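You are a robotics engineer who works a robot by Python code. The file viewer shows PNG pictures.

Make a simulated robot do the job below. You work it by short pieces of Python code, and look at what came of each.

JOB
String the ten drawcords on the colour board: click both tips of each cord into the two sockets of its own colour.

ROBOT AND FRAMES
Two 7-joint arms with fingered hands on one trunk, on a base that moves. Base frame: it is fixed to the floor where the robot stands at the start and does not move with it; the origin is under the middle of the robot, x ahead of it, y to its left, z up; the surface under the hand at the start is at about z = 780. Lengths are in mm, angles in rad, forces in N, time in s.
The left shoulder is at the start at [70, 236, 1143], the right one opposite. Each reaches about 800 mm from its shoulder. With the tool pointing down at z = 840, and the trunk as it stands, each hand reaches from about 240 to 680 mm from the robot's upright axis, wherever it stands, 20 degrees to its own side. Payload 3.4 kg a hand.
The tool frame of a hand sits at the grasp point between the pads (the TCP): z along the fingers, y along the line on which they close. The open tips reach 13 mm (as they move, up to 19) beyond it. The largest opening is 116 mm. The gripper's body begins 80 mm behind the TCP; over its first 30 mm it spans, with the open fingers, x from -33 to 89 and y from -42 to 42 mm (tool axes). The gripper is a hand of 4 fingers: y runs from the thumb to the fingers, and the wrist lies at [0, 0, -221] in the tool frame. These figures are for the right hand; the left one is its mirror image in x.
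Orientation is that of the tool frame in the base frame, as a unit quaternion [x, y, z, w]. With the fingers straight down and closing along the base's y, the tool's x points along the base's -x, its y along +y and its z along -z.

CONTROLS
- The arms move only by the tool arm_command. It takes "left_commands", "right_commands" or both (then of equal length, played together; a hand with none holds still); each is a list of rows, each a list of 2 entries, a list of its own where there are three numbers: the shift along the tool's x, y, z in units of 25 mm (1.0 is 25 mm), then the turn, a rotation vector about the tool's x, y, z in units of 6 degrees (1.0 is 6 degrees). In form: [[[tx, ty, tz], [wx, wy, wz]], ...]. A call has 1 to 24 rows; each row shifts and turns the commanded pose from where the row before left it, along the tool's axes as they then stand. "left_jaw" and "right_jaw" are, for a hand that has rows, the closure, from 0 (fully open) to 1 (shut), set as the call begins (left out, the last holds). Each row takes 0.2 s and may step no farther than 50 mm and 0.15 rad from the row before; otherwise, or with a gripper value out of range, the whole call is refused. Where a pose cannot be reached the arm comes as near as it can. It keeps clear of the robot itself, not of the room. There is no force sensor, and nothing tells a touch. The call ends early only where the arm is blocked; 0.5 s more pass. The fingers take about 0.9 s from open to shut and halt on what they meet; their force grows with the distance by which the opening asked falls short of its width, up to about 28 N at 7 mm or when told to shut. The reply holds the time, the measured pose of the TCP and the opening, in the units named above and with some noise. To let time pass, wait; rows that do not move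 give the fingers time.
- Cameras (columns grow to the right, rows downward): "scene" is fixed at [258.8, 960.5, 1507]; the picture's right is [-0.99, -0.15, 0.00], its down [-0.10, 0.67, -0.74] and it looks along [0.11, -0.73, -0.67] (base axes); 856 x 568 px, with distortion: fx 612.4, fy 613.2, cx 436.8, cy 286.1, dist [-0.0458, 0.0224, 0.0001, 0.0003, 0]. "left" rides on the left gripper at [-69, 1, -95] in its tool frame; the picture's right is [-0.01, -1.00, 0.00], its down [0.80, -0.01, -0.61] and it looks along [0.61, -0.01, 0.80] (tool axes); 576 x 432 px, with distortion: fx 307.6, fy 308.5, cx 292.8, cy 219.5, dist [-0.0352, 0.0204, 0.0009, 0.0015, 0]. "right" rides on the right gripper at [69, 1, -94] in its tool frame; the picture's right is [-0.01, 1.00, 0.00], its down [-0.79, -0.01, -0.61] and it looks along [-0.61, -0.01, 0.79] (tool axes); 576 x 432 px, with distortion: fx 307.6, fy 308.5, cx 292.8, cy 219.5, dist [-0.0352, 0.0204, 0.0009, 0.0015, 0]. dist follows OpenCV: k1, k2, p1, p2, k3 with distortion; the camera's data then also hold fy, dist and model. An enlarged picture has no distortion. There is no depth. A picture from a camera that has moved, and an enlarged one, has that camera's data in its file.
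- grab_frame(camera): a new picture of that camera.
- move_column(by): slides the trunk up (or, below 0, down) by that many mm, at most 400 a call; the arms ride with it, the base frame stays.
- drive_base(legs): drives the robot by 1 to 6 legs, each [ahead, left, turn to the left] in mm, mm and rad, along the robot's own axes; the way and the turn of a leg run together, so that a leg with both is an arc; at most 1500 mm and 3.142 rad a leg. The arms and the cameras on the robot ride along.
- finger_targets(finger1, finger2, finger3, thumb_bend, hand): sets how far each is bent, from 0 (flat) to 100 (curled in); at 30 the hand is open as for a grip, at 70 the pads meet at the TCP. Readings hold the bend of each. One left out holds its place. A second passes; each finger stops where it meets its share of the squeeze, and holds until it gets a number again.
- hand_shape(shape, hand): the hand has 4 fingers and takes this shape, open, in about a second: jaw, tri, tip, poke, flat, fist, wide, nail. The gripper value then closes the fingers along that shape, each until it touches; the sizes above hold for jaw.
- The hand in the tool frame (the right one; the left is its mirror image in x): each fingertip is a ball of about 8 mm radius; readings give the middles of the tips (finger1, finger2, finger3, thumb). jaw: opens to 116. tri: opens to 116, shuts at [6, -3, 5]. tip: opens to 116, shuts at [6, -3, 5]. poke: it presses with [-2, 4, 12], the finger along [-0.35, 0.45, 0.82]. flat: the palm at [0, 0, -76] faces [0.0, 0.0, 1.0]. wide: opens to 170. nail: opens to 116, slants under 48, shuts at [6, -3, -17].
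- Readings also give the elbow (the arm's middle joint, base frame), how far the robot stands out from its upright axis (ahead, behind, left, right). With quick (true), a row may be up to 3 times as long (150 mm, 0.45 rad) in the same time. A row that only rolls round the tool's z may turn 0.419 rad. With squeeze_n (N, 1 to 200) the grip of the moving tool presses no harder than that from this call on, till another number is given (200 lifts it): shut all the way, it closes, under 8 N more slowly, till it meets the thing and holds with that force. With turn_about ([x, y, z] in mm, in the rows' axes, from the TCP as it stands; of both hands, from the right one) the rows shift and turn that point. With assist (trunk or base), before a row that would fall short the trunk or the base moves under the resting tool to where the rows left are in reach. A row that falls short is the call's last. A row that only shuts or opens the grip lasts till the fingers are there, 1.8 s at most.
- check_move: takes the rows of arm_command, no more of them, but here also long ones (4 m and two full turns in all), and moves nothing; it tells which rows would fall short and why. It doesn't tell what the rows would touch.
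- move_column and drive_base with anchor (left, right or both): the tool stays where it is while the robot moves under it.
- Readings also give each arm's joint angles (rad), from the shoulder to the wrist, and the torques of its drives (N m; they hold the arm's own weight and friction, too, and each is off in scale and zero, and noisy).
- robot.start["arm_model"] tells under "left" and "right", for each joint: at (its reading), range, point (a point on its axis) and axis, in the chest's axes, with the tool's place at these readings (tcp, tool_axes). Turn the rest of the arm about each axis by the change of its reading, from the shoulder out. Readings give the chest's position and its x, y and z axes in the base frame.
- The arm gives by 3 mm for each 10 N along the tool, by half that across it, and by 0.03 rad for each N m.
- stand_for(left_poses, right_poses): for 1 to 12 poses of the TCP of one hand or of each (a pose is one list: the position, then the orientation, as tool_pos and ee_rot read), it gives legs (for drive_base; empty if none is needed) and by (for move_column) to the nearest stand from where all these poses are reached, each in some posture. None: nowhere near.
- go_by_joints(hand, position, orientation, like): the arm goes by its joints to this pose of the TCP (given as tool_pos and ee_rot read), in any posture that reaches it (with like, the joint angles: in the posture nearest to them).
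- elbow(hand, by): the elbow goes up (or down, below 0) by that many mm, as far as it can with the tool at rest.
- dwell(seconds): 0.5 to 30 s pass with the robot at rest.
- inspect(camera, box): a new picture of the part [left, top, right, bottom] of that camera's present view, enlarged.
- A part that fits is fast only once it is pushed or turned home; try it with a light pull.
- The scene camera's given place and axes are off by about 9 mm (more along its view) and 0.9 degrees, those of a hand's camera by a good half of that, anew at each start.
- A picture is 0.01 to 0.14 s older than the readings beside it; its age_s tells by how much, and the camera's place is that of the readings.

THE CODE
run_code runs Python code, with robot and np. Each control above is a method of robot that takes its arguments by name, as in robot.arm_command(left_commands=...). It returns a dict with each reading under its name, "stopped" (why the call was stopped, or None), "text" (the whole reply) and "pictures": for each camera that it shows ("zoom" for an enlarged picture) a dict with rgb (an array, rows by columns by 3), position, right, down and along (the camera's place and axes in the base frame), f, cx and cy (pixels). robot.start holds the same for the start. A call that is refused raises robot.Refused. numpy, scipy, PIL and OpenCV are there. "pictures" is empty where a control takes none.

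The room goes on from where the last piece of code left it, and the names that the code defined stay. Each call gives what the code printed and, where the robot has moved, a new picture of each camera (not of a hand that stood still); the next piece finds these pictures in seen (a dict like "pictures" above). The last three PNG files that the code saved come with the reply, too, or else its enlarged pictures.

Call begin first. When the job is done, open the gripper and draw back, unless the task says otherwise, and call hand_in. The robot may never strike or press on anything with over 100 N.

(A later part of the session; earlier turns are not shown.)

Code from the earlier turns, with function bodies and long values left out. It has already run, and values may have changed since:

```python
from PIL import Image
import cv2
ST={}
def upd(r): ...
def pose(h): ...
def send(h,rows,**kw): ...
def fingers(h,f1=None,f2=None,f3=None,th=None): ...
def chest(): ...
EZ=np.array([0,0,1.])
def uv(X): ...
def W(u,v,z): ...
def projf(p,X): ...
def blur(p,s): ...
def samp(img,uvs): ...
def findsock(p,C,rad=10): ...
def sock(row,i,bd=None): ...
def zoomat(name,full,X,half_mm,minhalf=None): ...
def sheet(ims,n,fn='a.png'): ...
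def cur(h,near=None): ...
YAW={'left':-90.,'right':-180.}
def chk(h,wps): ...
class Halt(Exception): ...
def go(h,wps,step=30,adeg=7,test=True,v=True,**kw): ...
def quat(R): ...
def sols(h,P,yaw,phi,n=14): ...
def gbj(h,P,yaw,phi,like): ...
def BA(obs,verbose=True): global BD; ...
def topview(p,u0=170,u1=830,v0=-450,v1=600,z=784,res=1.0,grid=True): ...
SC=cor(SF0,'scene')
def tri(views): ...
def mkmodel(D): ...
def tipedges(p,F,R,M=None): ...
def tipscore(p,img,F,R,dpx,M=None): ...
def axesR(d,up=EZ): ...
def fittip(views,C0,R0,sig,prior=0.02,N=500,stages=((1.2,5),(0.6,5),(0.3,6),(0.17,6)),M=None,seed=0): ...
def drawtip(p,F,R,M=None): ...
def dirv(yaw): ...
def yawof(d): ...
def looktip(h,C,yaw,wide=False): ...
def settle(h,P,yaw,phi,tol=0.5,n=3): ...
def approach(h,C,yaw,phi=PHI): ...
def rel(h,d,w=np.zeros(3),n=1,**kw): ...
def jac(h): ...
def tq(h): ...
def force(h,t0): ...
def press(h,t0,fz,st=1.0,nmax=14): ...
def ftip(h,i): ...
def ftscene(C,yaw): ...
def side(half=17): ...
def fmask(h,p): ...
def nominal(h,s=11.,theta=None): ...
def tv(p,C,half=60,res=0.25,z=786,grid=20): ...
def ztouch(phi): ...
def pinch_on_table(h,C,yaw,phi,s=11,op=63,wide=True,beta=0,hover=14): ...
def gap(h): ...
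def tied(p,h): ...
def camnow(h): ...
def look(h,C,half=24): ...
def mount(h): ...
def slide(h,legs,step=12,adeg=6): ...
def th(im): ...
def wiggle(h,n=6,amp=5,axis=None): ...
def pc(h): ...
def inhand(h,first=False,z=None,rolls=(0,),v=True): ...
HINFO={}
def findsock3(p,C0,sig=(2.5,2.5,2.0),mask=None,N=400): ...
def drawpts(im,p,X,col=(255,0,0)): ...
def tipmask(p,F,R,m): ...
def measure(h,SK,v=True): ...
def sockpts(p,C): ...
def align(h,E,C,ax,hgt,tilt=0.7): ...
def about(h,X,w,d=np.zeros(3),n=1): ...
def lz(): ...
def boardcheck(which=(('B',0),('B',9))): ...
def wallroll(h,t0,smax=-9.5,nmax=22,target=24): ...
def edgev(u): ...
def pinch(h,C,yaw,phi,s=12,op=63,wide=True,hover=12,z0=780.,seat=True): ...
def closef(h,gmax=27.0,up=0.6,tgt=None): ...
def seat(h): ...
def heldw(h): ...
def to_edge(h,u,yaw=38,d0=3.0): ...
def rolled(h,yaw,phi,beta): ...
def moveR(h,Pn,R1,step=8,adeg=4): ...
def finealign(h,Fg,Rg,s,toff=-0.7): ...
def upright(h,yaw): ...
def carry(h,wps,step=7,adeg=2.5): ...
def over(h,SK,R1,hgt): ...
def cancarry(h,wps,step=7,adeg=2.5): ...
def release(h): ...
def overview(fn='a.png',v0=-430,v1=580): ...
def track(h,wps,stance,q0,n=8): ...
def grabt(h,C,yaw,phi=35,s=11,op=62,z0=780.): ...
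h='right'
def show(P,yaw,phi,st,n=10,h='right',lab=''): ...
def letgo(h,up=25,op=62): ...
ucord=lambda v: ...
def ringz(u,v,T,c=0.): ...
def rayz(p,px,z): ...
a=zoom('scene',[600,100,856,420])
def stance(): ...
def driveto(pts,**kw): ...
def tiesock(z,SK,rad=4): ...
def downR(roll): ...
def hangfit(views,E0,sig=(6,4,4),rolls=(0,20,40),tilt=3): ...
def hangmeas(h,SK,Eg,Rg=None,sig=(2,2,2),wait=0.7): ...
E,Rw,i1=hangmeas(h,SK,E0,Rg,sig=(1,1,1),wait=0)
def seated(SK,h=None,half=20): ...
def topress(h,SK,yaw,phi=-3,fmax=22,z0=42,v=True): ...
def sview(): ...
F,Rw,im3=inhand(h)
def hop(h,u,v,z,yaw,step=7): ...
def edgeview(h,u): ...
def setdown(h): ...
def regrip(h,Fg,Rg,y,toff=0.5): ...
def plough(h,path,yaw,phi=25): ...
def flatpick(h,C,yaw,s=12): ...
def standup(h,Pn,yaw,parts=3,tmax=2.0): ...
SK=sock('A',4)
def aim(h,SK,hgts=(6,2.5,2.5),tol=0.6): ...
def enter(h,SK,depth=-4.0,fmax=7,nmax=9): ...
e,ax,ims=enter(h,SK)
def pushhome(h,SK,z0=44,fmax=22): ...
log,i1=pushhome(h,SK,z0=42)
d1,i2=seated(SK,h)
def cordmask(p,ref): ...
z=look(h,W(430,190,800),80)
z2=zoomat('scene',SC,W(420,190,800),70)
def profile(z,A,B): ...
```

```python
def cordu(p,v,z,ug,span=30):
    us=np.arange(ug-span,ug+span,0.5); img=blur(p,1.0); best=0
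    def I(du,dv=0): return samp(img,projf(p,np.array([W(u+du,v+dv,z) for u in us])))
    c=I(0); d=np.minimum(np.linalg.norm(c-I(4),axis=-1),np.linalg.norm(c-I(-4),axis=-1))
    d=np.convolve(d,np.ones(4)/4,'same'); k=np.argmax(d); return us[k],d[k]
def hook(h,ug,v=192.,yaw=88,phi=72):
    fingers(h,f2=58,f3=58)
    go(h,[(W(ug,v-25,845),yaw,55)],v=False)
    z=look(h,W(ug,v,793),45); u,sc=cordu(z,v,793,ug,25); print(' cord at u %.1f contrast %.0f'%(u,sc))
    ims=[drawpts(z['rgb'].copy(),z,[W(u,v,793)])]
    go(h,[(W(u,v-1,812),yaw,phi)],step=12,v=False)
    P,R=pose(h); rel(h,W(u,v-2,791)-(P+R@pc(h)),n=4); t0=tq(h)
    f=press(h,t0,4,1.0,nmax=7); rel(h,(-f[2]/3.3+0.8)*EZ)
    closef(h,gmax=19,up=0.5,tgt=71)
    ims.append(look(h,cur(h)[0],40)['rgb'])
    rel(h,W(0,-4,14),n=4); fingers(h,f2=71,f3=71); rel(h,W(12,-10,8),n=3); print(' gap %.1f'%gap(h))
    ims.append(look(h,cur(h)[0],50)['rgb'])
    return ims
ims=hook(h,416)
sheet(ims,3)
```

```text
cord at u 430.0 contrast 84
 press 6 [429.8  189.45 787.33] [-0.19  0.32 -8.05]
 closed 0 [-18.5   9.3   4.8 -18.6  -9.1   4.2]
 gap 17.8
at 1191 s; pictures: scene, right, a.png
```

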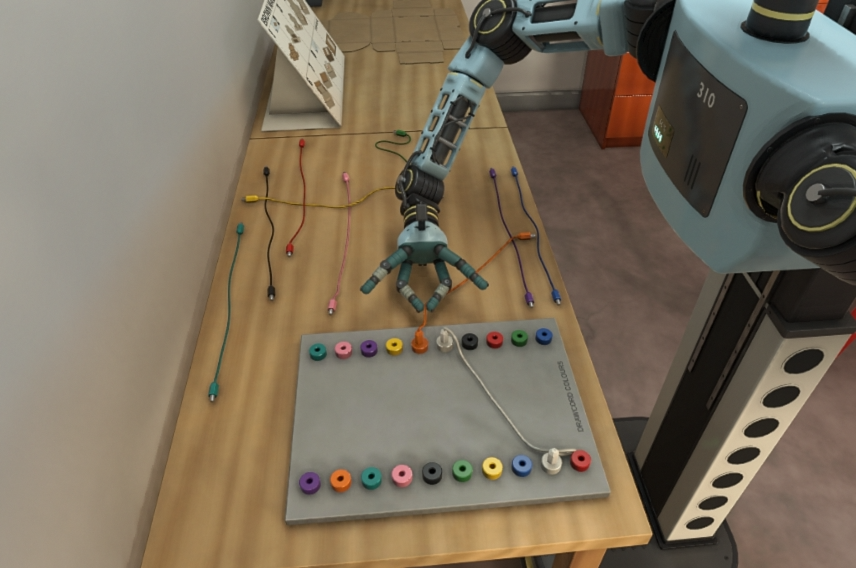

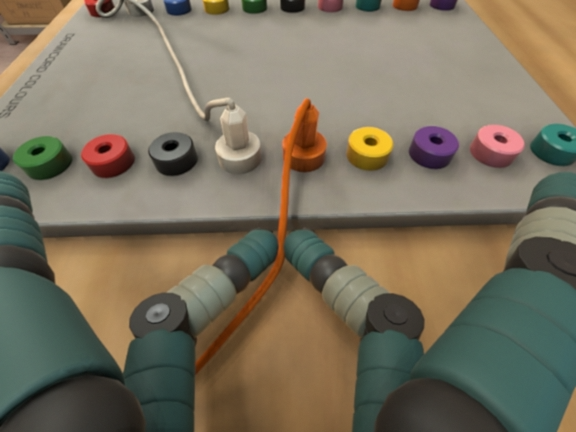

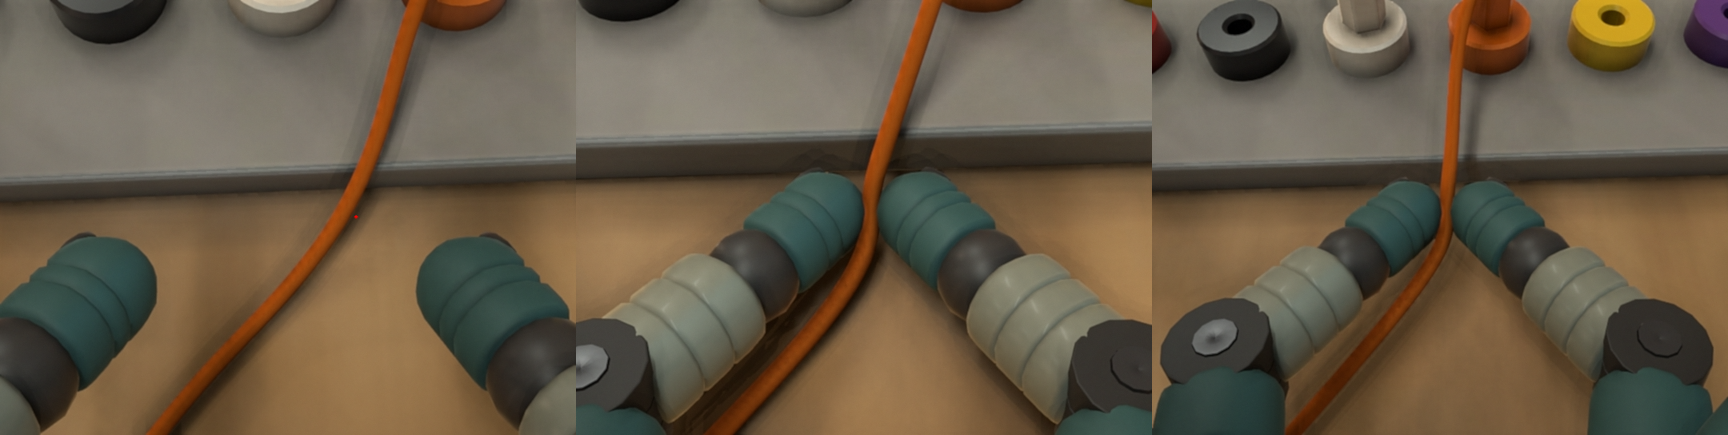

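```python
def ringslide(h,A,T,Dmax=300.,stop=42.,zlow=806.):
    "slide the ring from near A toward the tail T of the free tip"
    AT=A+26*EZ; d=T-AT; d[2]=0; L=np.linalg.norm(d); d/=L; yaw=yawof(-d)%360
    P=cur(h)[0]; P1=AT+d*110; P1[2]=802
    D=min(L-stop,Dmax-2); P2=AT+d*D; P2[2]=zlow
    go(h,[(P1,(yaw+YAW[h])/2,35)],step=8,adeg=5,v=False); g1=gap(h); i1=look(h,cur(h)[0],60)['rgb']
    go(h,[(P2,yaw,22)],step=10,v=False); print(' gaps %.1f %.1f'%(g1,gap(h)),'L %.0f'%L)
    return [i1,robot.grab_frame(camera=h)['pictures'][h]['rgb']]
def ringlift(h,A,Dmax=300.,z=905.):
    AT=A+26*EZ; P,y,f=cur(h,YAW[h]); d=P-AT; d[2]=0; d/=np.linalg.norm(d); wp=[]
    for zz in (830,855,880,z):
        Q=AT+d*np.sqrt(Dmax**2-(zz+5-AT[2])**2); Q[2]=zz; wp.append((Q,y,15))
    go(h,wp,step=7)
    return robot.grab_frame(camera=h)['pictures'][h]['rgb']
SA=sock('A',4)
ims=ringslide(h,SA,W(247,-25,780))
ims.append(ringlift(h,SA))
sheet(ims,3)
```

```text
gaps 15.0 15.0 L 343
Traceback (most recent call last):
  File "code132", line 17, in <module>
    ims.append(ringlift(h,SA))
               ~~~~~~~~^^^^^^
  File "code132", line 13, in ringlift
    go(h,wp,step=7)
    ~~^^^^^^^^^^^^^
  File "code13", line 28, in go
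    if not ok: raise Halt(t)
               ^^^^^^^^^^^^^
Halt: right hand would fall short: row 1, 2, 3, 4 (row 1: joint 4 at its end (1 is at the shoulder); short by 18.0 mm and 0.105 rad; the last pose is in reach with the trunk moved by 100.0 mm; with assist the robot looks for a place from which the rows are in reach)
at 1198 s; pictures: scene, right, 2158_zoom.png
```

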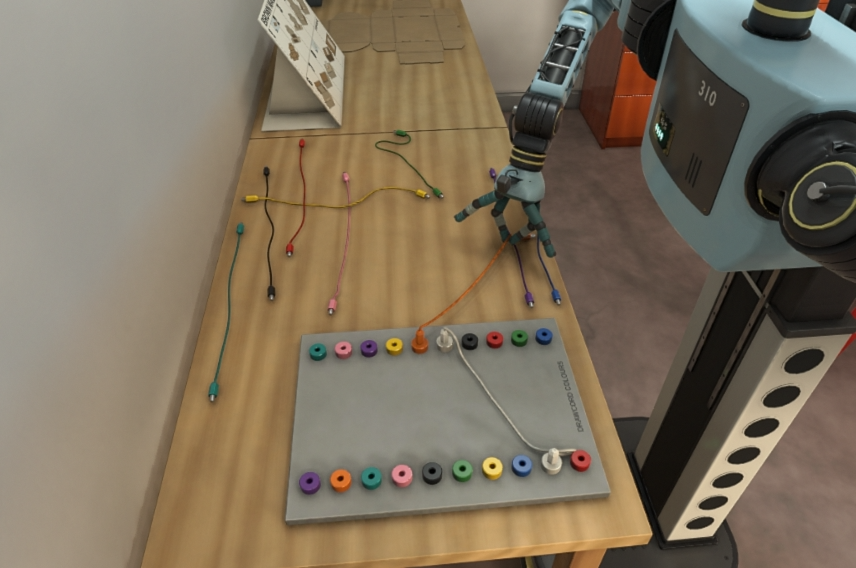

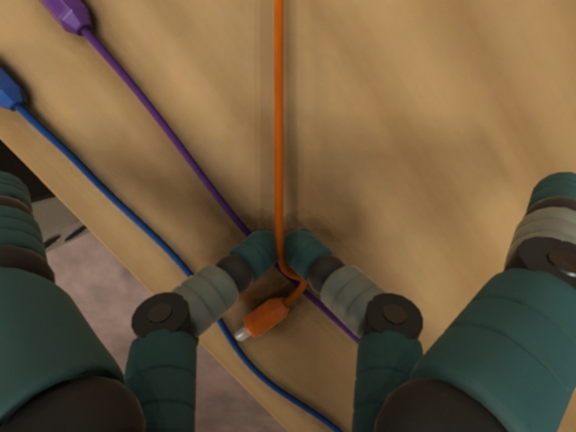

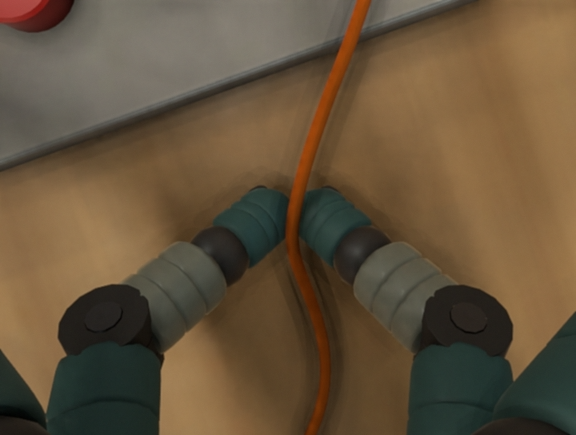

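```python
upd(robot.move_column(by=110,anchor='right')); print(uv(cur(h)[0]),chest()[0])
ims=[ringlift(h,SA)]
go(h,[(W(380,80,960),70,15),(W(470,130,1000),100,12),(W(520,180,1010),135,10)],step=12,adeg=4)
ims.append(zoomat('scene',SC,W(490,200,900),150)['rgb'])
sheet([cv2.resize(i,(int(i.shape[1]*432/i.shape[0]),432)) for i in ims],2)
```

```text
[272.72  10.42 805.82] [ -45.6  253.9 1306.6]
right pinch [279.01  19.61 905.42] err [0.29 1.35 0.42] yaw 52.5 phi 15.1 q [ 1.29  1.46 -2.12  2.46  0.76 -0.86  1.89] elb [ 134. -249. 1279.]
right pinch [ 521.29  178.64 1009.25] err [ 1.29 -1.36 -0.75] yaw 135.1 phi 10.1 q [ 1.54  0.44 -1.75  1.43  1.74 -1.35  0.18] elb [ 345.  -68. 1295.]
at 1212 s; pictures: scene, right, left, a.png
```

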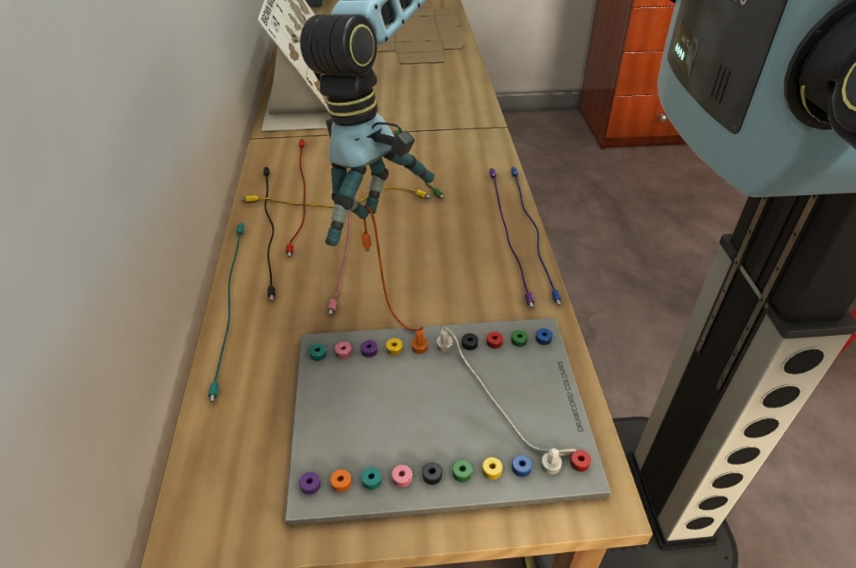

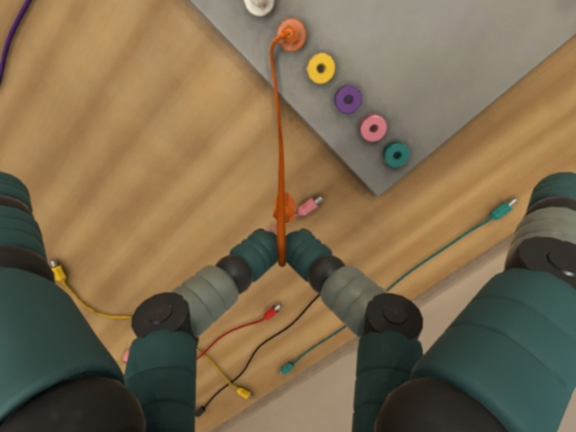

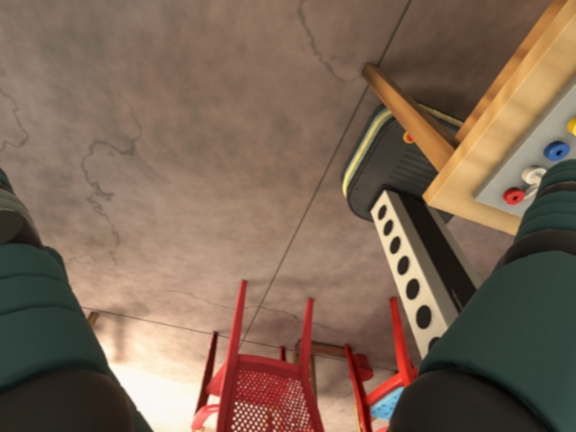

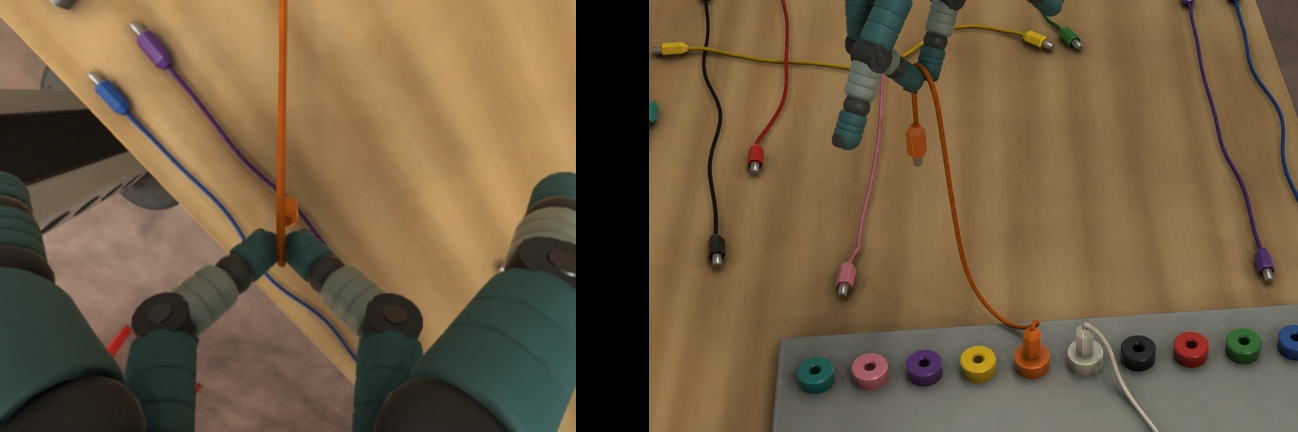

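```python
SB=sock('B',1)
go(h,[(W(525,175,985),140,5)],step=10,v=False)
driveto([(-15,256),(-15,545)])
upd(robot.move_column(by=-90,anchor='right')); print(chest()[0])
a=dirv(140)
go(h,[(SB+4*a+W(0,0,108),140,0)],step=6,adeg=3)
upd(robot.dwell(seconds=6))
E,Rw,i1=hangmeas(h,SB,SB+25*EZ,None,sig=(8,3,3),wait=0)
E,Rw,i2=hangmeas(h,SB,E,Rw,sig=(3,3,3),wait=0.75)
print('hang',uv(E-cur(h)[0]))
sheet([i1,i2],2)
```

```text
base (array([-14.19, 252.43]), np.float64(0.0004179169648108605)) pinch [492.67 175.19 986.76]
STOPPED: stopped in leg 1: the robot was blocked (the scanner: something stands in the base's way); the commanded pose is now the measured one
 base (array([-14.8 , 394.99]), np.float64(-0.0005820830351891404)) pinch [494.23 314.22 984.49]
Traceback (most recent call last):
  File "code134", line 3, in <module>
    driveto([(-15,256),(-15,545)])
    ~~~~~~~^^^^^^^^^^^^^^^^^^^^^^^
  File "code101", line 10, in driveto
    if r['stopped']: raise Halt(r['text'][:300])
                     ^^^^^^^^^^^^^^^^^^^^^^^^^^^
Halt: clock: 1223.4
left_tool_pos: [26.1, 1027.3, 1094.3]
left_ee_rot: [-0.295, 0.955, 0.002, 0.001]
left_gripper_width: 169.8
left_shape: fingers
left_bend: [0.0, 0.0, 0.0, 0.0]
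left_fingertips: [[-18.9, 92.8, -11.2], [18.1, 91.9, -10.7], [18.6, -92.9, -12.1], [-18.8, -91.9, -11.3]]
left_joint angles: [0
at 1224 s; pictures: scene, right, left
```

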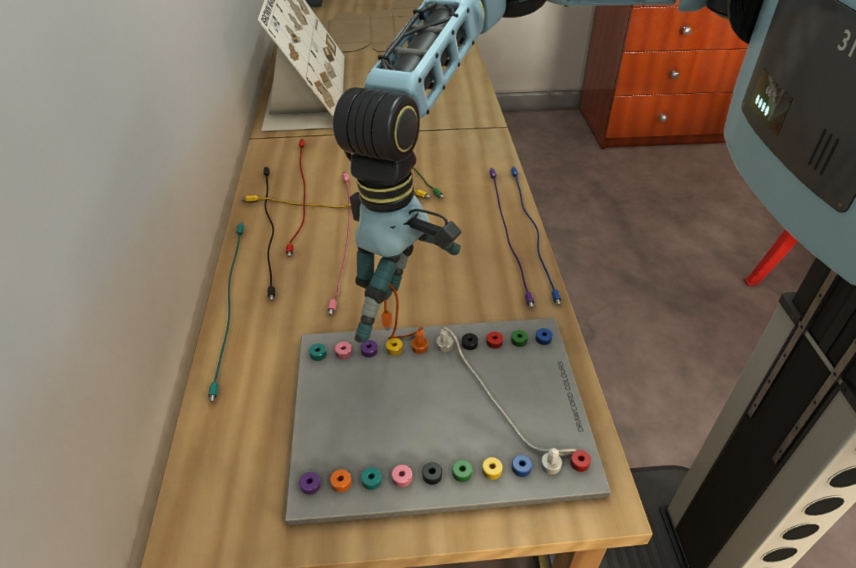

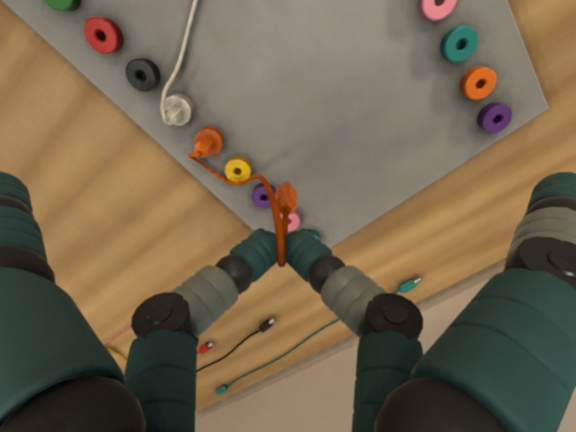

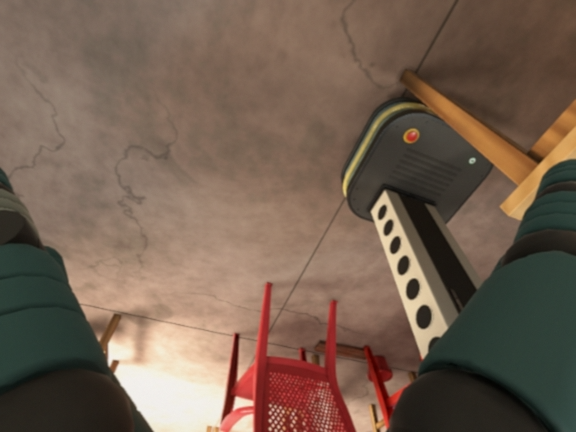

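```python
def driveto(pts,**kw):
    "drive through (u,v[,heading deg]) points"
    for p in pts:
        u,v=p[:2]; hd=np.radians(p[2]) if len(p)>2 else None
        (u0,v0),e=stance(); d=np.array([u-u0,v-v0]); c,s=np.cos(e),np.sin(e); legs=[]
        if np.linalg.norm(d)>8: legs.append([float(c*d[0]+s*d[1]),float(-s*d[0]+c*d[1]),0.])
        if hd is not None and abs(hd-e)>0.02: legs.append([0.,0.,float(hd-e)])
        if not legs: continue
        r=upd(robot.drive_base(legs=legs,**kw)); (u0,v0),e=stance()
        print(' base %.0f %.0f %.0f'%(u0,v0,np.degrees(e)),'pinch',uv(cur('right')[0]),'q',np.array(ST['right_joint angles']))
        if r['stopped']: raise Halt(r['stopped'])
    YAW['right']=cur('right',YAW['right'])[1]
driveto([(-45,380)])
go(h,[(W(520,380,975),140,5)],step=10,v=False)
driveto([(-45,380,30)],anchor='right')
upd(robot.move_column(by=-70,anchor='right')); print(chest()[0])
a=dirv(140)
go(h,[(SB+4*a+W(0,0,108),140,0)],step=6,adeg=3)
upd(robot.dwell(seconds=6))
E,Rw,i1=hangmeas(h,SB,SB+25*EZ,None,sig=(8,3,3),wait=0)
E,Rw,i2=hangmeas(h,SB,E,Rw,sig=(3,3,3),wait=0.75)
print('hang',uv(E-cur(h)[0]))
sheet([i1,i2],2)
```

```text
base -45 380 -0 pinch [465.89 301.41 984.89] q [ 1.53  0.41 -1.81  1.44  1.65 -1.3   0.14]
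 base -43 381 30 pinch [519.18 377.65 974.96] q [ 1.52  0.98 -1.83  1.68  1.59 -1.24  0.33]
[-134.4  358.7 1241.1]
right pinch [564.8  471.92 913.97] err [-2.48  1.   -0.02] yaw 140.2 phi 0.1 q [ 1.49  0.58 -1.77  1.23  1.59 -1.32  0.3 ] elb [ 410.  221. 1216.]
 pin-hole [ 0.01 -1.42 29.2 ] axis [ 0.01 -0.01 -1.  ] roll 5 sc 4.25
 pin-hole [ 0.03 -1.44 29.28] axis [ 0.01 -0.01 -1.  ] roll 5 sc 4.27
hang [  5.17  -4.92 -78.23]
at 1249 s; pictures: scene, right, left, a.png
```

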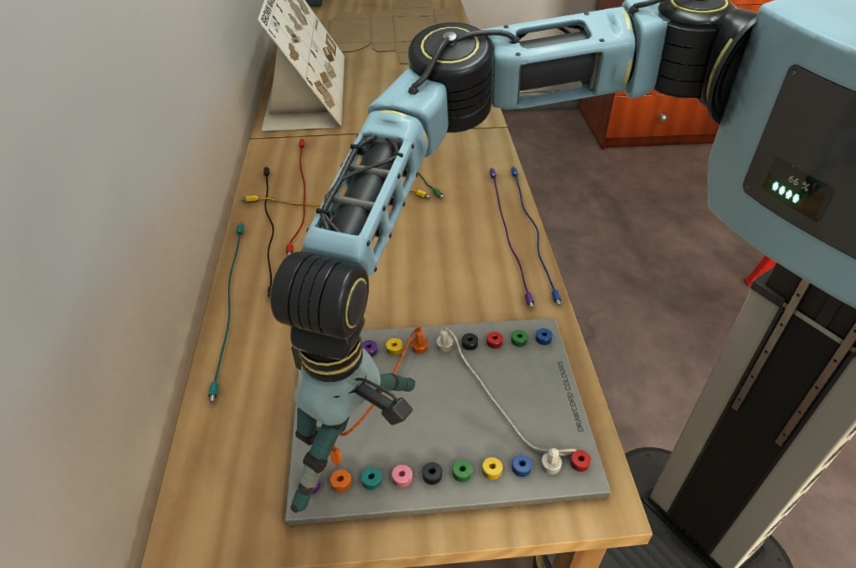

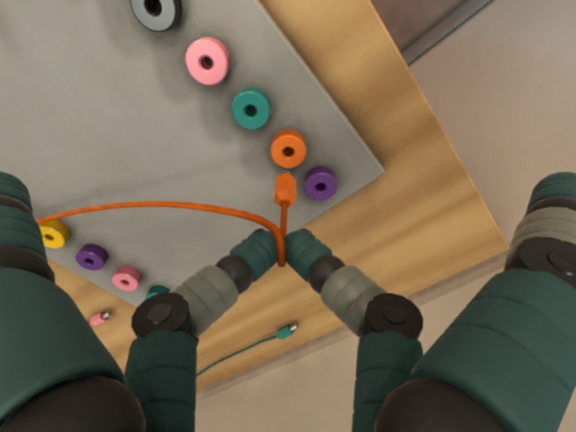

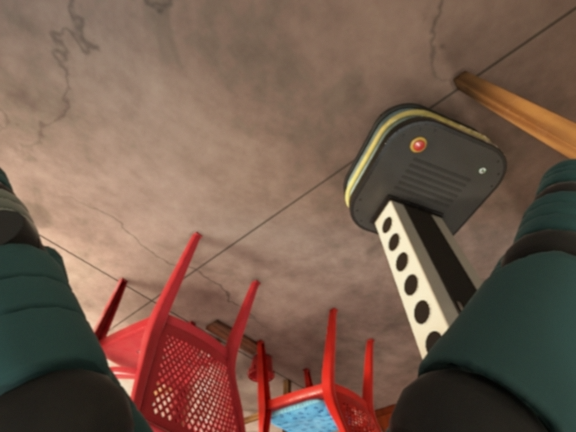

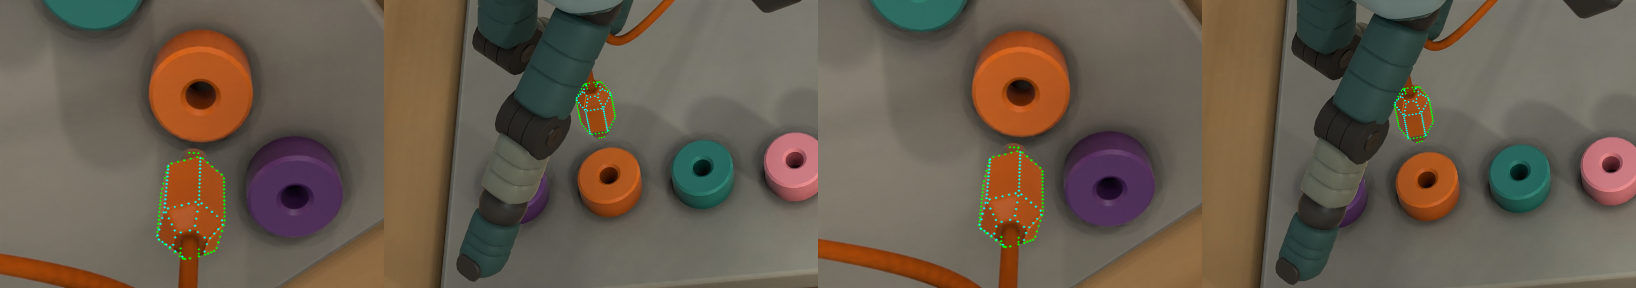

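```python
def glide(h,d,n):
    t=np.arange(n+1)/n; s=t-np.sin(2*np.pi*t)/(2*np.pi); R=pose(h)[1]
    send(h,[[[float(x) for x in R.T@(np.array(d)*ds)/25],[0.,0.,0.]] for ds in np.diff(s)])
def hangin(h,SK,E,Rw):
    ims=[]
    for k in range(5):
        e=E-SK
        if k and np.linalg.norm(e[:2])<0.9 and e[2]<6: break
        glide(h,SK+3.5*EZ-E,max(8,int(np.linalg.norm(SK+3.5*EZ-E)/2)))
        E,Rw,im=hangmeas(h,SK,SK+3.5*EZ,Rw,sig=(2,2,2),wait=2.5)
        E2,Rw,im=hangmeas(h,SK,E,Rw,sig=(2,2,2),wait=0.75)
        if np.linalg.norm(E2-E)>1.2: E2,Rw,im=hangmeas(h,SK,E2,Rw,sig=(2,2,2),wait=5)
        E=E2
    else: Image.fromarray(im).save('a.png'); raise Halt('not centred')
    ims.append(im)
    glide(h,SK-4*EZ-E,12)
    E,Rw,im=hangmeas(h,SK,SK-0.6*EZ,Rw,sig=(1.5,2,2),wait=0.5)
    if np.linalg.norm((E-SK)[:2])>1.5 or Rw[2,0]>-0.99: sheet(ims+[im],2); raise Halt('not in the mouth')
    glide(h,-10*EZ,8)
    E,Rw,im=hangmeas(h,SK,E,Rw,sig=(1.5,2,2),wait=0.5); ims.append(im)
    if np.linalg.norm((E-SK)[:2])>1.5 or Rw[2,0]>-0.99: sheet(ims,2); raise Halt('does not stand')
    return E,Rw,ims
E,Rw,ims=hangin(h,SB,E,Rw)
sheet(ims,2)
```

```text
pin-hole [0.31 0.14 3.6 ] axis [-0.02  0.01 -1.  ] roll 7 sc 3.83
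 pin-hole [ 0.46 -0.08  4.02] axis [-0.01  0.01 -1.  ] roll 7 sc 4.22
 pin-hole [-1.67  5.53  0.02] axis [-0.1   0.33 -0.94] roll 2 sc 4.44
Traceback (most recent call last):
  File "code136", line 23, in <module>
    E,Rw,ims=hangin(h,SB,E,Rw)
             ~~~~~~^^^^^^^^^^^
  File "code136", line 18, in hangin
    if np.linalg.norm((E-SK)[:2])>1.5 or Rw[2,0]>-0.99: sheet(ims+[im],2); raise Halt('not in the mouth')
                                                                           ^^^^^^^^^^^^^^^^^^^^^^^^^^^^^^
Halt: not in the mouth
at 1260 s; pictures: scene, right, a.png
```

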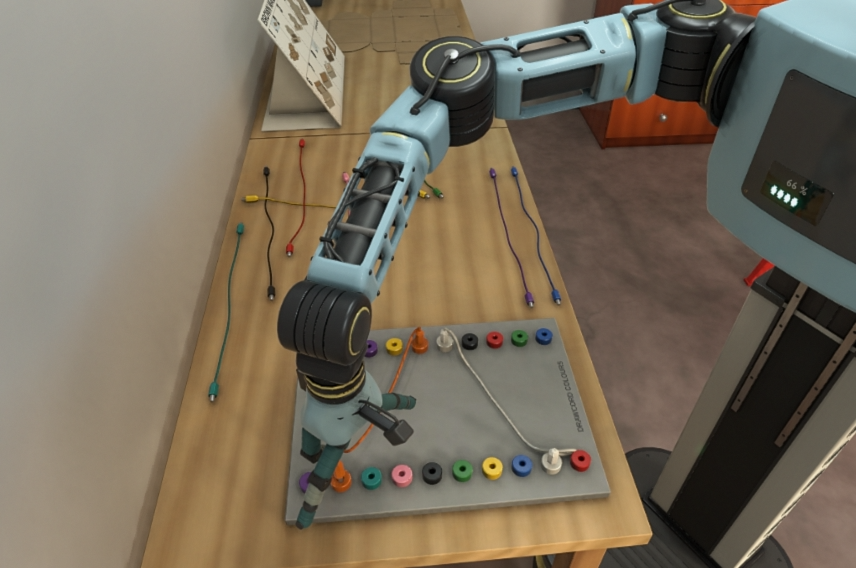

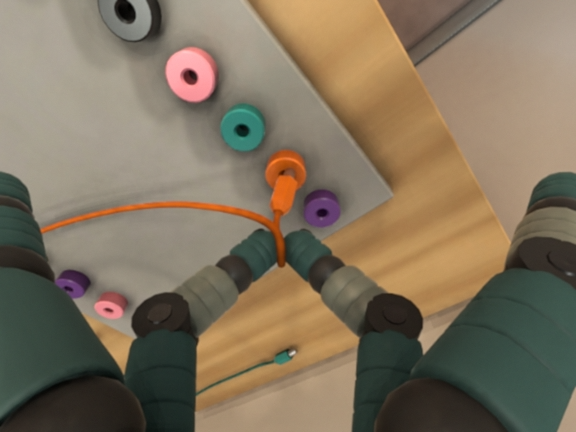

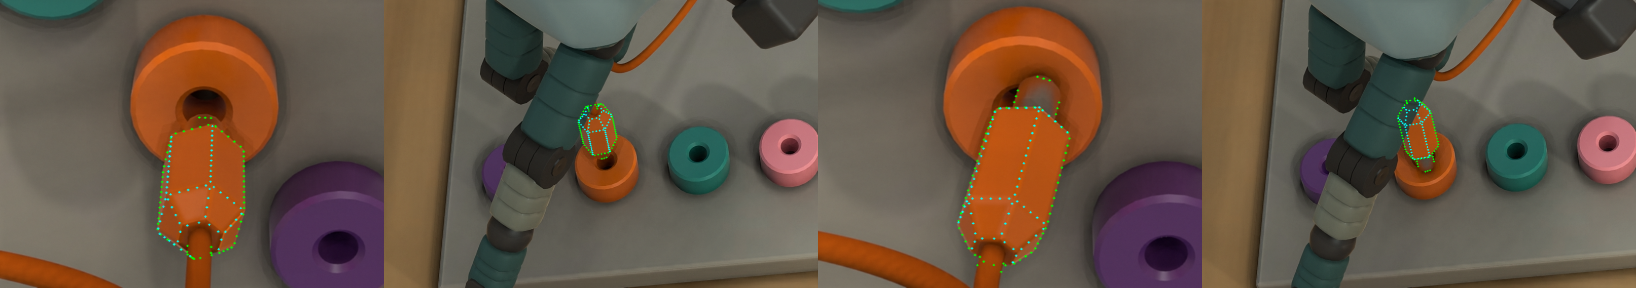

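```python
glide(h,6.5*EZ,8)
E,Rw,im=hangmeas(h,SB,SB+2.5*EZ,downR(5),sig=(2,2,2),wait=7)
ims=[]
for k in range(12):
    e=E-SB; d=-(0.6 if e[2]<2 else 1.0)*EZ
    if e[2]>0.5: d[:2]=-0.7*e[:2]
    glide(h,d,3)
    E,Rw,im=hangmeas(h,SB,E+d*0.7,Rw,sig=(1,1.5,1.5),wait=0.6); ims.append(im); print('   hand',uv(cur(h)[0]-SB))
    if Rw[2,0]>-0.985: break
    if k>3 and (E-SB)[2]<0.2 and abs((E-SB)[2]-e[2])<0.2 and cur(h)[0][2]-E[2]<76: break
sheet(ims[-4:],2)
```

```text
pin-hole [-1.09  3.72  1.56] axis [-0.08  0.15 -0.98] roll 5 sc 3.48
 pin-hole [-0.58 -0.86  0.58] axis [-0.1   0.11 -0.99] roll 4 sc 3.52
   hand [-4.08  2.79 82.31]
 pin-hole [ 1.47 -1.51  1.51] axis [-0.02  0.03 -1.  ] roll 0 sc 4.15
   hand [-3.69  3.11 81.71]
 pin-hole [ 0.54 -0.73  0.6 ] axis [-0.01  0.01 -1.  ] roll 1 sc 4.23
   hand [-4.76  2.14 78.71]
 pin-hole [-0.31 -0.23  0.12] axis [-0.01  0.01 -1.  ] roll 1 sc 4.25
   hand [-3.94  4.1  78.75]
 pin-hole [-1.34  2.07 -0.8 ] axis [-0.01  0.1  -1.  ] roll 43 sc 2.38
   hand [-4.43  5.05 78.05]
 pin-hole [-0.67  5.52 -1.55] axis [ 0.1   0.22 -0.97] roll 5 sc 2.98
   hand [-3.88  3.98 78.11]
at 1282 s; pictures: scene, a.png
```

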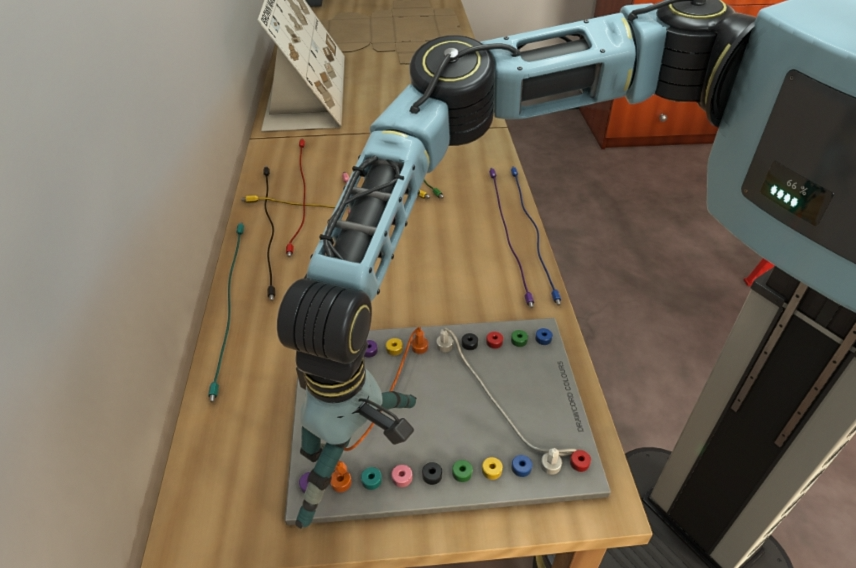

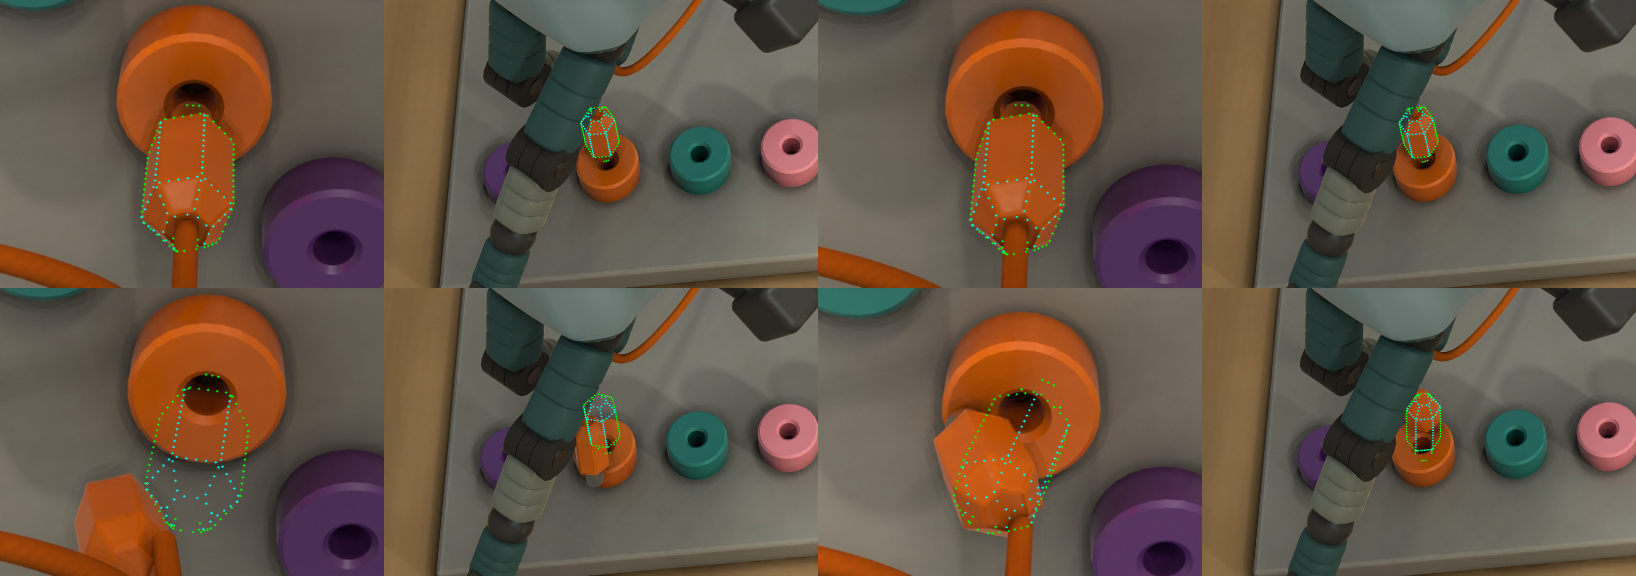

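```python
def steady(h,SK,Eg,wait=6,sig=(3,2.5,2.5)):
    E,Rw,im=hangmeas(h,SK,Eg,None,sig=sig,wait=wait)
    for k in range(4):
        E2,Rw,im=hangmeas(h,SK,E,Rw,sig=(1.5,1.5,1.5),wait=0.75)
        if np.linalg.norm(E2-E)<1.0 and Rw[2,0]<-0.997: return E2,Rw,im
        E,Rw,im=hangmeas(h,SK,Eg,None,sig=sig,wait=4)
    Image.fromarray(im).save('a.png'); raise Halt('not steady')
def centre(h,SK,E,Rw,hg=2.5,off=np.zeros(3)):
    T=SK+hg*EZ+off; im=None
    for k in range(5):
        e=E-T
        if np.linalg.norm(e[:2])<0.7 and abs(e[2])<1.0 and im is not None: return E,Rw,im
        glide(h,-e,max(6,int(np.linalg.norm(e)/2)))
        E,Rw,im=hangmeas(h,SK,T,Rw,sig=(1.5,1.5,1.5),wait=2.5)
    raise Halt('not centred')
glide(h,6*EZ,6)
E,Rw,im=steady(h,SB,SB+5*EZ,7)
E,Rw,im=centre(h,SB,E,Rw,3.0)
rel(h,-12*EZ)
ims=[im]
E,Rw,im=hangmeas(h,SB,SB-0.6*EZ,Rw,sig=(1.5,2,2),wait=0.5); ims.append(im)
sheet(ims,2)
```

```text
pin-hole [-0.98  0.75  7.45] axis [ 0.03 -0.02 -1.  ] roll 31 sc 4.04
 pin-hole [ 0.35 -0.41  4.76] axis [ 0.02 -0.01 -1.  ] roll 34 sc 4.20
 pin-hole [ 0.07 -0.4   4.4 ] axis [ 0.01 -0.   -1.  ] roll 32 sc 4.31
 pin-hole [ 0.11 -0.51  4.31] axis [ 0.01 -0.   -1.  ] roll 32 sc 4.31
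 pin-hole [-0.39 -0.34  3.33] axis [ 0.01 -0.01 -1.  ] roll 32 sc 4.08
 pin-hole [ 1.54  2.28 -1.84] axis [ 0.23 -0.07 -0.97] roll 55 sc 2.58
at 1303 s; pictures: scene, right, a.png
```

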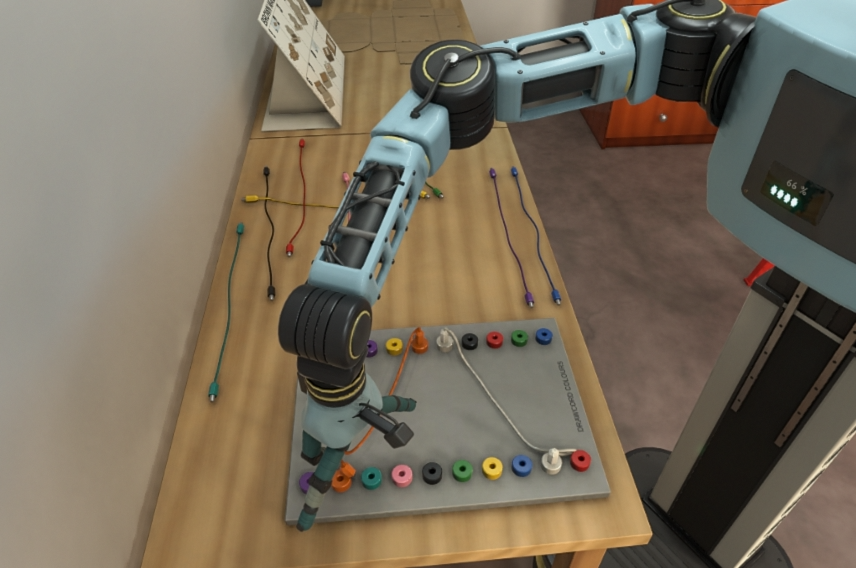

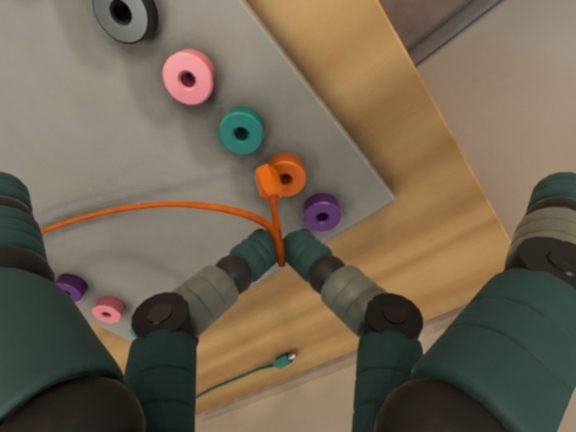

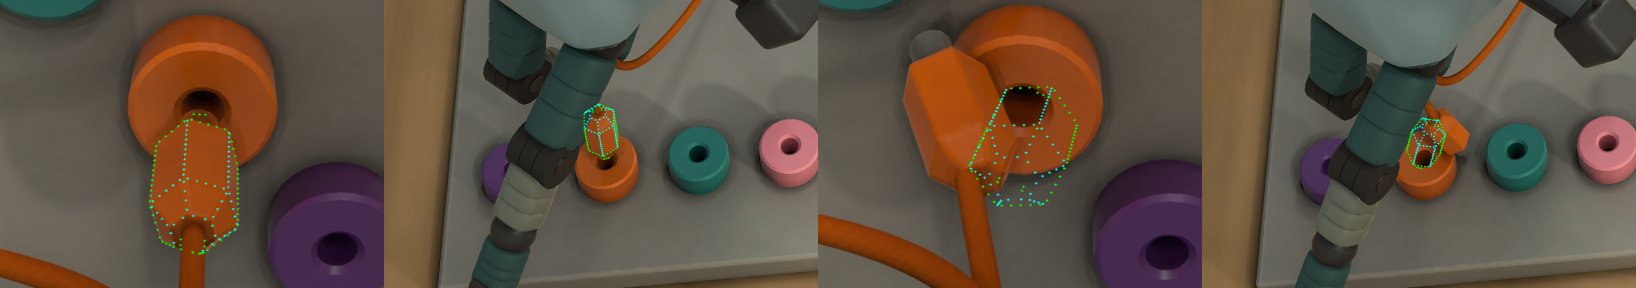

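```python
glide(h,16*EZ,12)
def rollof(SK):
    vs=[tiesock(zoomat('scene',SC,SK+10*EZ,30),SK,2)[0]]; best=None
    for k,ro in enumerate((0,15,30,45)):
        o=fittip(vs,SK+10.5*EZ,downR(ro),[1.5,.3,.3,8,1,1],prior=0.01,N=200,stages=((0.8,3),(0.4,4),(0.2,5)),seed=k)
        if best is None or o[2]>best[2]: best=o
    print(' roll %.1f'%(yawof(best[1][:,1])%60),uv(best[1][:,0]),'%.2f'%best[2])
    c=projf(vs[0],SK+12*EZ).astype(int); return cv2.resize(drawtip(vs[0],best[0],best[1])[c[1]-90:c[1]+90,c[0]-90:c[0]+90],(360,360))
ims=[rollof(s_) for s_ in (sock('A',4),sock('A',5),sock('B',8))]
E,Rw,im=steady(h,SB,SB+7*EZ,7)
sheet(ims+[im[:,:384]],4)
```

```text
roll 14.1 [ 0.01  0.03 -1.  ] 4.26
 roll 12.9 [-0.02  0.03 -1.  ] 4.34
 roll 7.9 [-0.04  0.01 -1.  ] 5.18
 pin-hole [-0.95  1.08  9.17] axis [ 0.   -0.02 -1.  ] roll 14 sc 4.26
 pin-hole [0.56 0.14 5.7 ] axis [ 0.    0.01 -1.  ] roll 15 sc 4.12
 pin-hole [0.32 0.67 7.04] axis [ 0.01  0.   -1.  ] roll 16 sc 4.18
 pin-hole [0.27 0.7  7.01] axis [ 0.01  0.01 -1.  ] roll 15 sc 4.31
at 1322 s; pictures: scene, right, a.png
```

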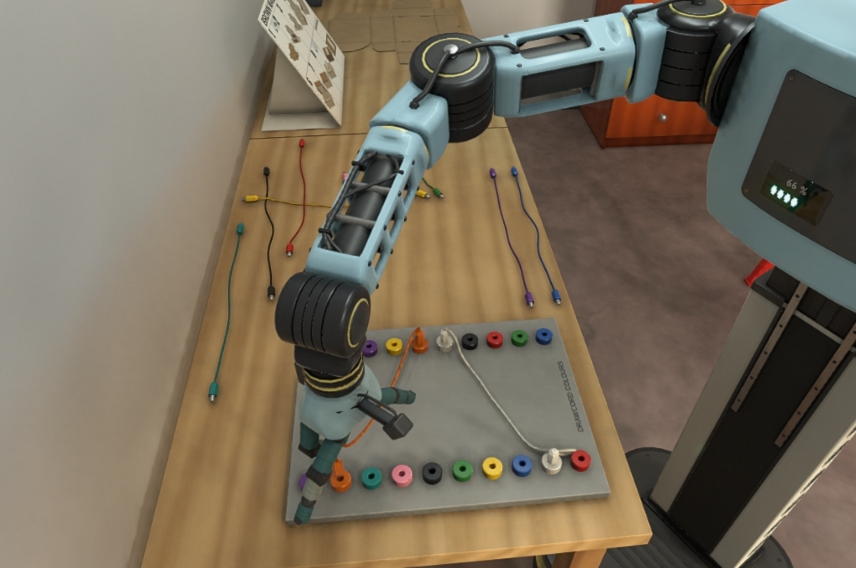

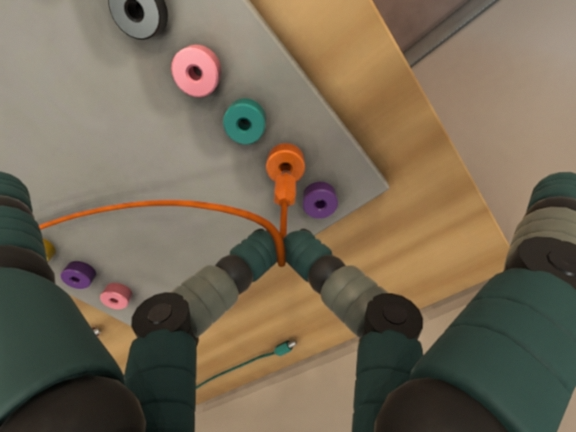

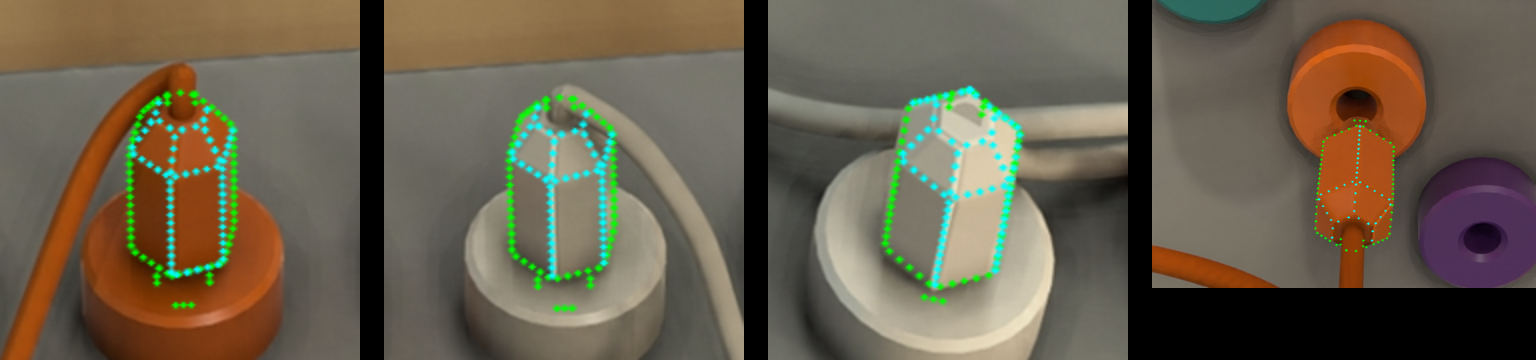

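```python
E,Rw,im=centre(h,SB,E,Rw,2.0)
ims=[im]
glide(h,-5*EZ,8)
E,Rw,im=hangmeas(h,SB,SB-0.6*EZ,Rw,sig=(1.5,2,2),wait=0.5); ims.append(im)
sheet(ims,2)
```

```text
pin-hole [-0.17  0.17  3.21] axis [-0.01  0.01 -1.  ] roll 12 sc 4.17
 pin-hole [-0.16 -0.11  0.99] axis [-0.01  0.   -1.  ] roll 13 sc 4.37
 pin-hole [-0.06 -0.09  1.93] axis [-0. -0. -1.] roll 12 sc 4.22
 pin-hole [ 0.09  0.04 -0.69] axis [ 0.05 -0.05 -1.  ] roll 17 sc 4.39
at 1336 s; pictures: scene, right, a.png
```

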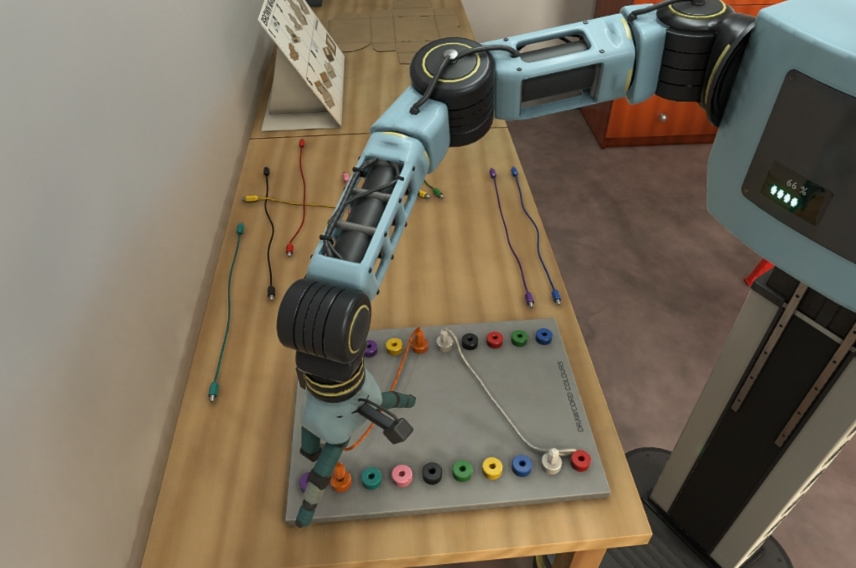

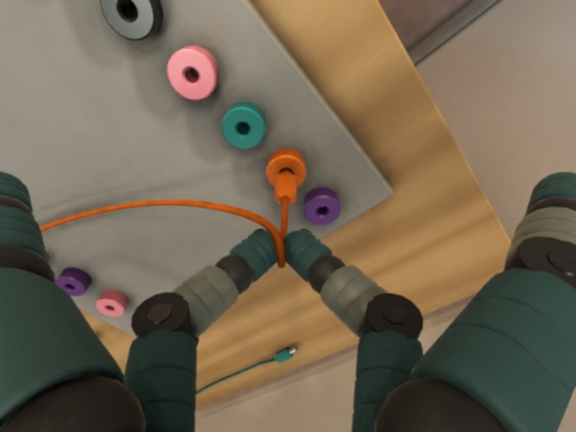

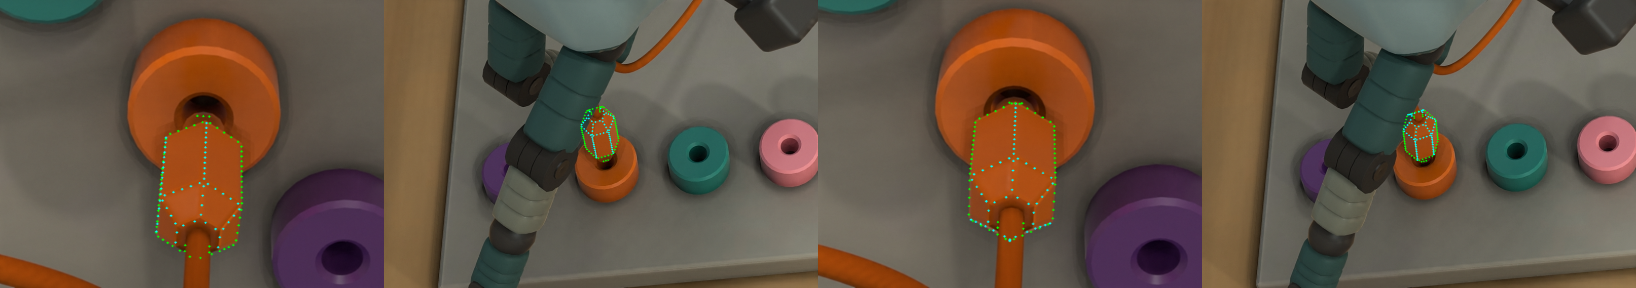

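```python
def dropcord(h,SK,SA,E,Rw):
    glide(h,-9*EZ,6)
    E,Rw,im=hangmeas(h,SK,E,Rw,sig=(1.5,2,2),wait=0.5)
    if np.linalg.norm((E-SK)[:2])>1.8 or Rw[2,0]>-0.985: Image.fromarray(im).save('a.png'); raise Halt('does not stand')
    d=SA-SK; d/=np.linalg.norm(d)
    glide(h,SK+32*d+50*EZ-cur(h)[0],12)
    fingers(h,f2=57,f3=57)
    rel(h,15*d+20*EZ,n=4)
    go(h,[(SK+10*d+90*EZ,YAW[h],-3)],step=10,v=False)
    E,Rw,im=hangmeas(h,SK,E,Rw,sig=(1.5,2,2),wait=0)
    return E,Rw,im
E,Rw,im=dropcord(h,SB,SA,E,Rw); Image.fromarray(im).save('a.png')
```

```text
pin-hole [-0.01 -0.35 -0.99] axis [ 0.04 -0.07 -1.  ] roll 14 sc 4.12
 pin-hole [-0.12  0.27 -0.47] axis [ 0.05 -0.05 -1.  ] roll 17 sc 4.80
at 1345 s; pictures: scene, right, a.png
```

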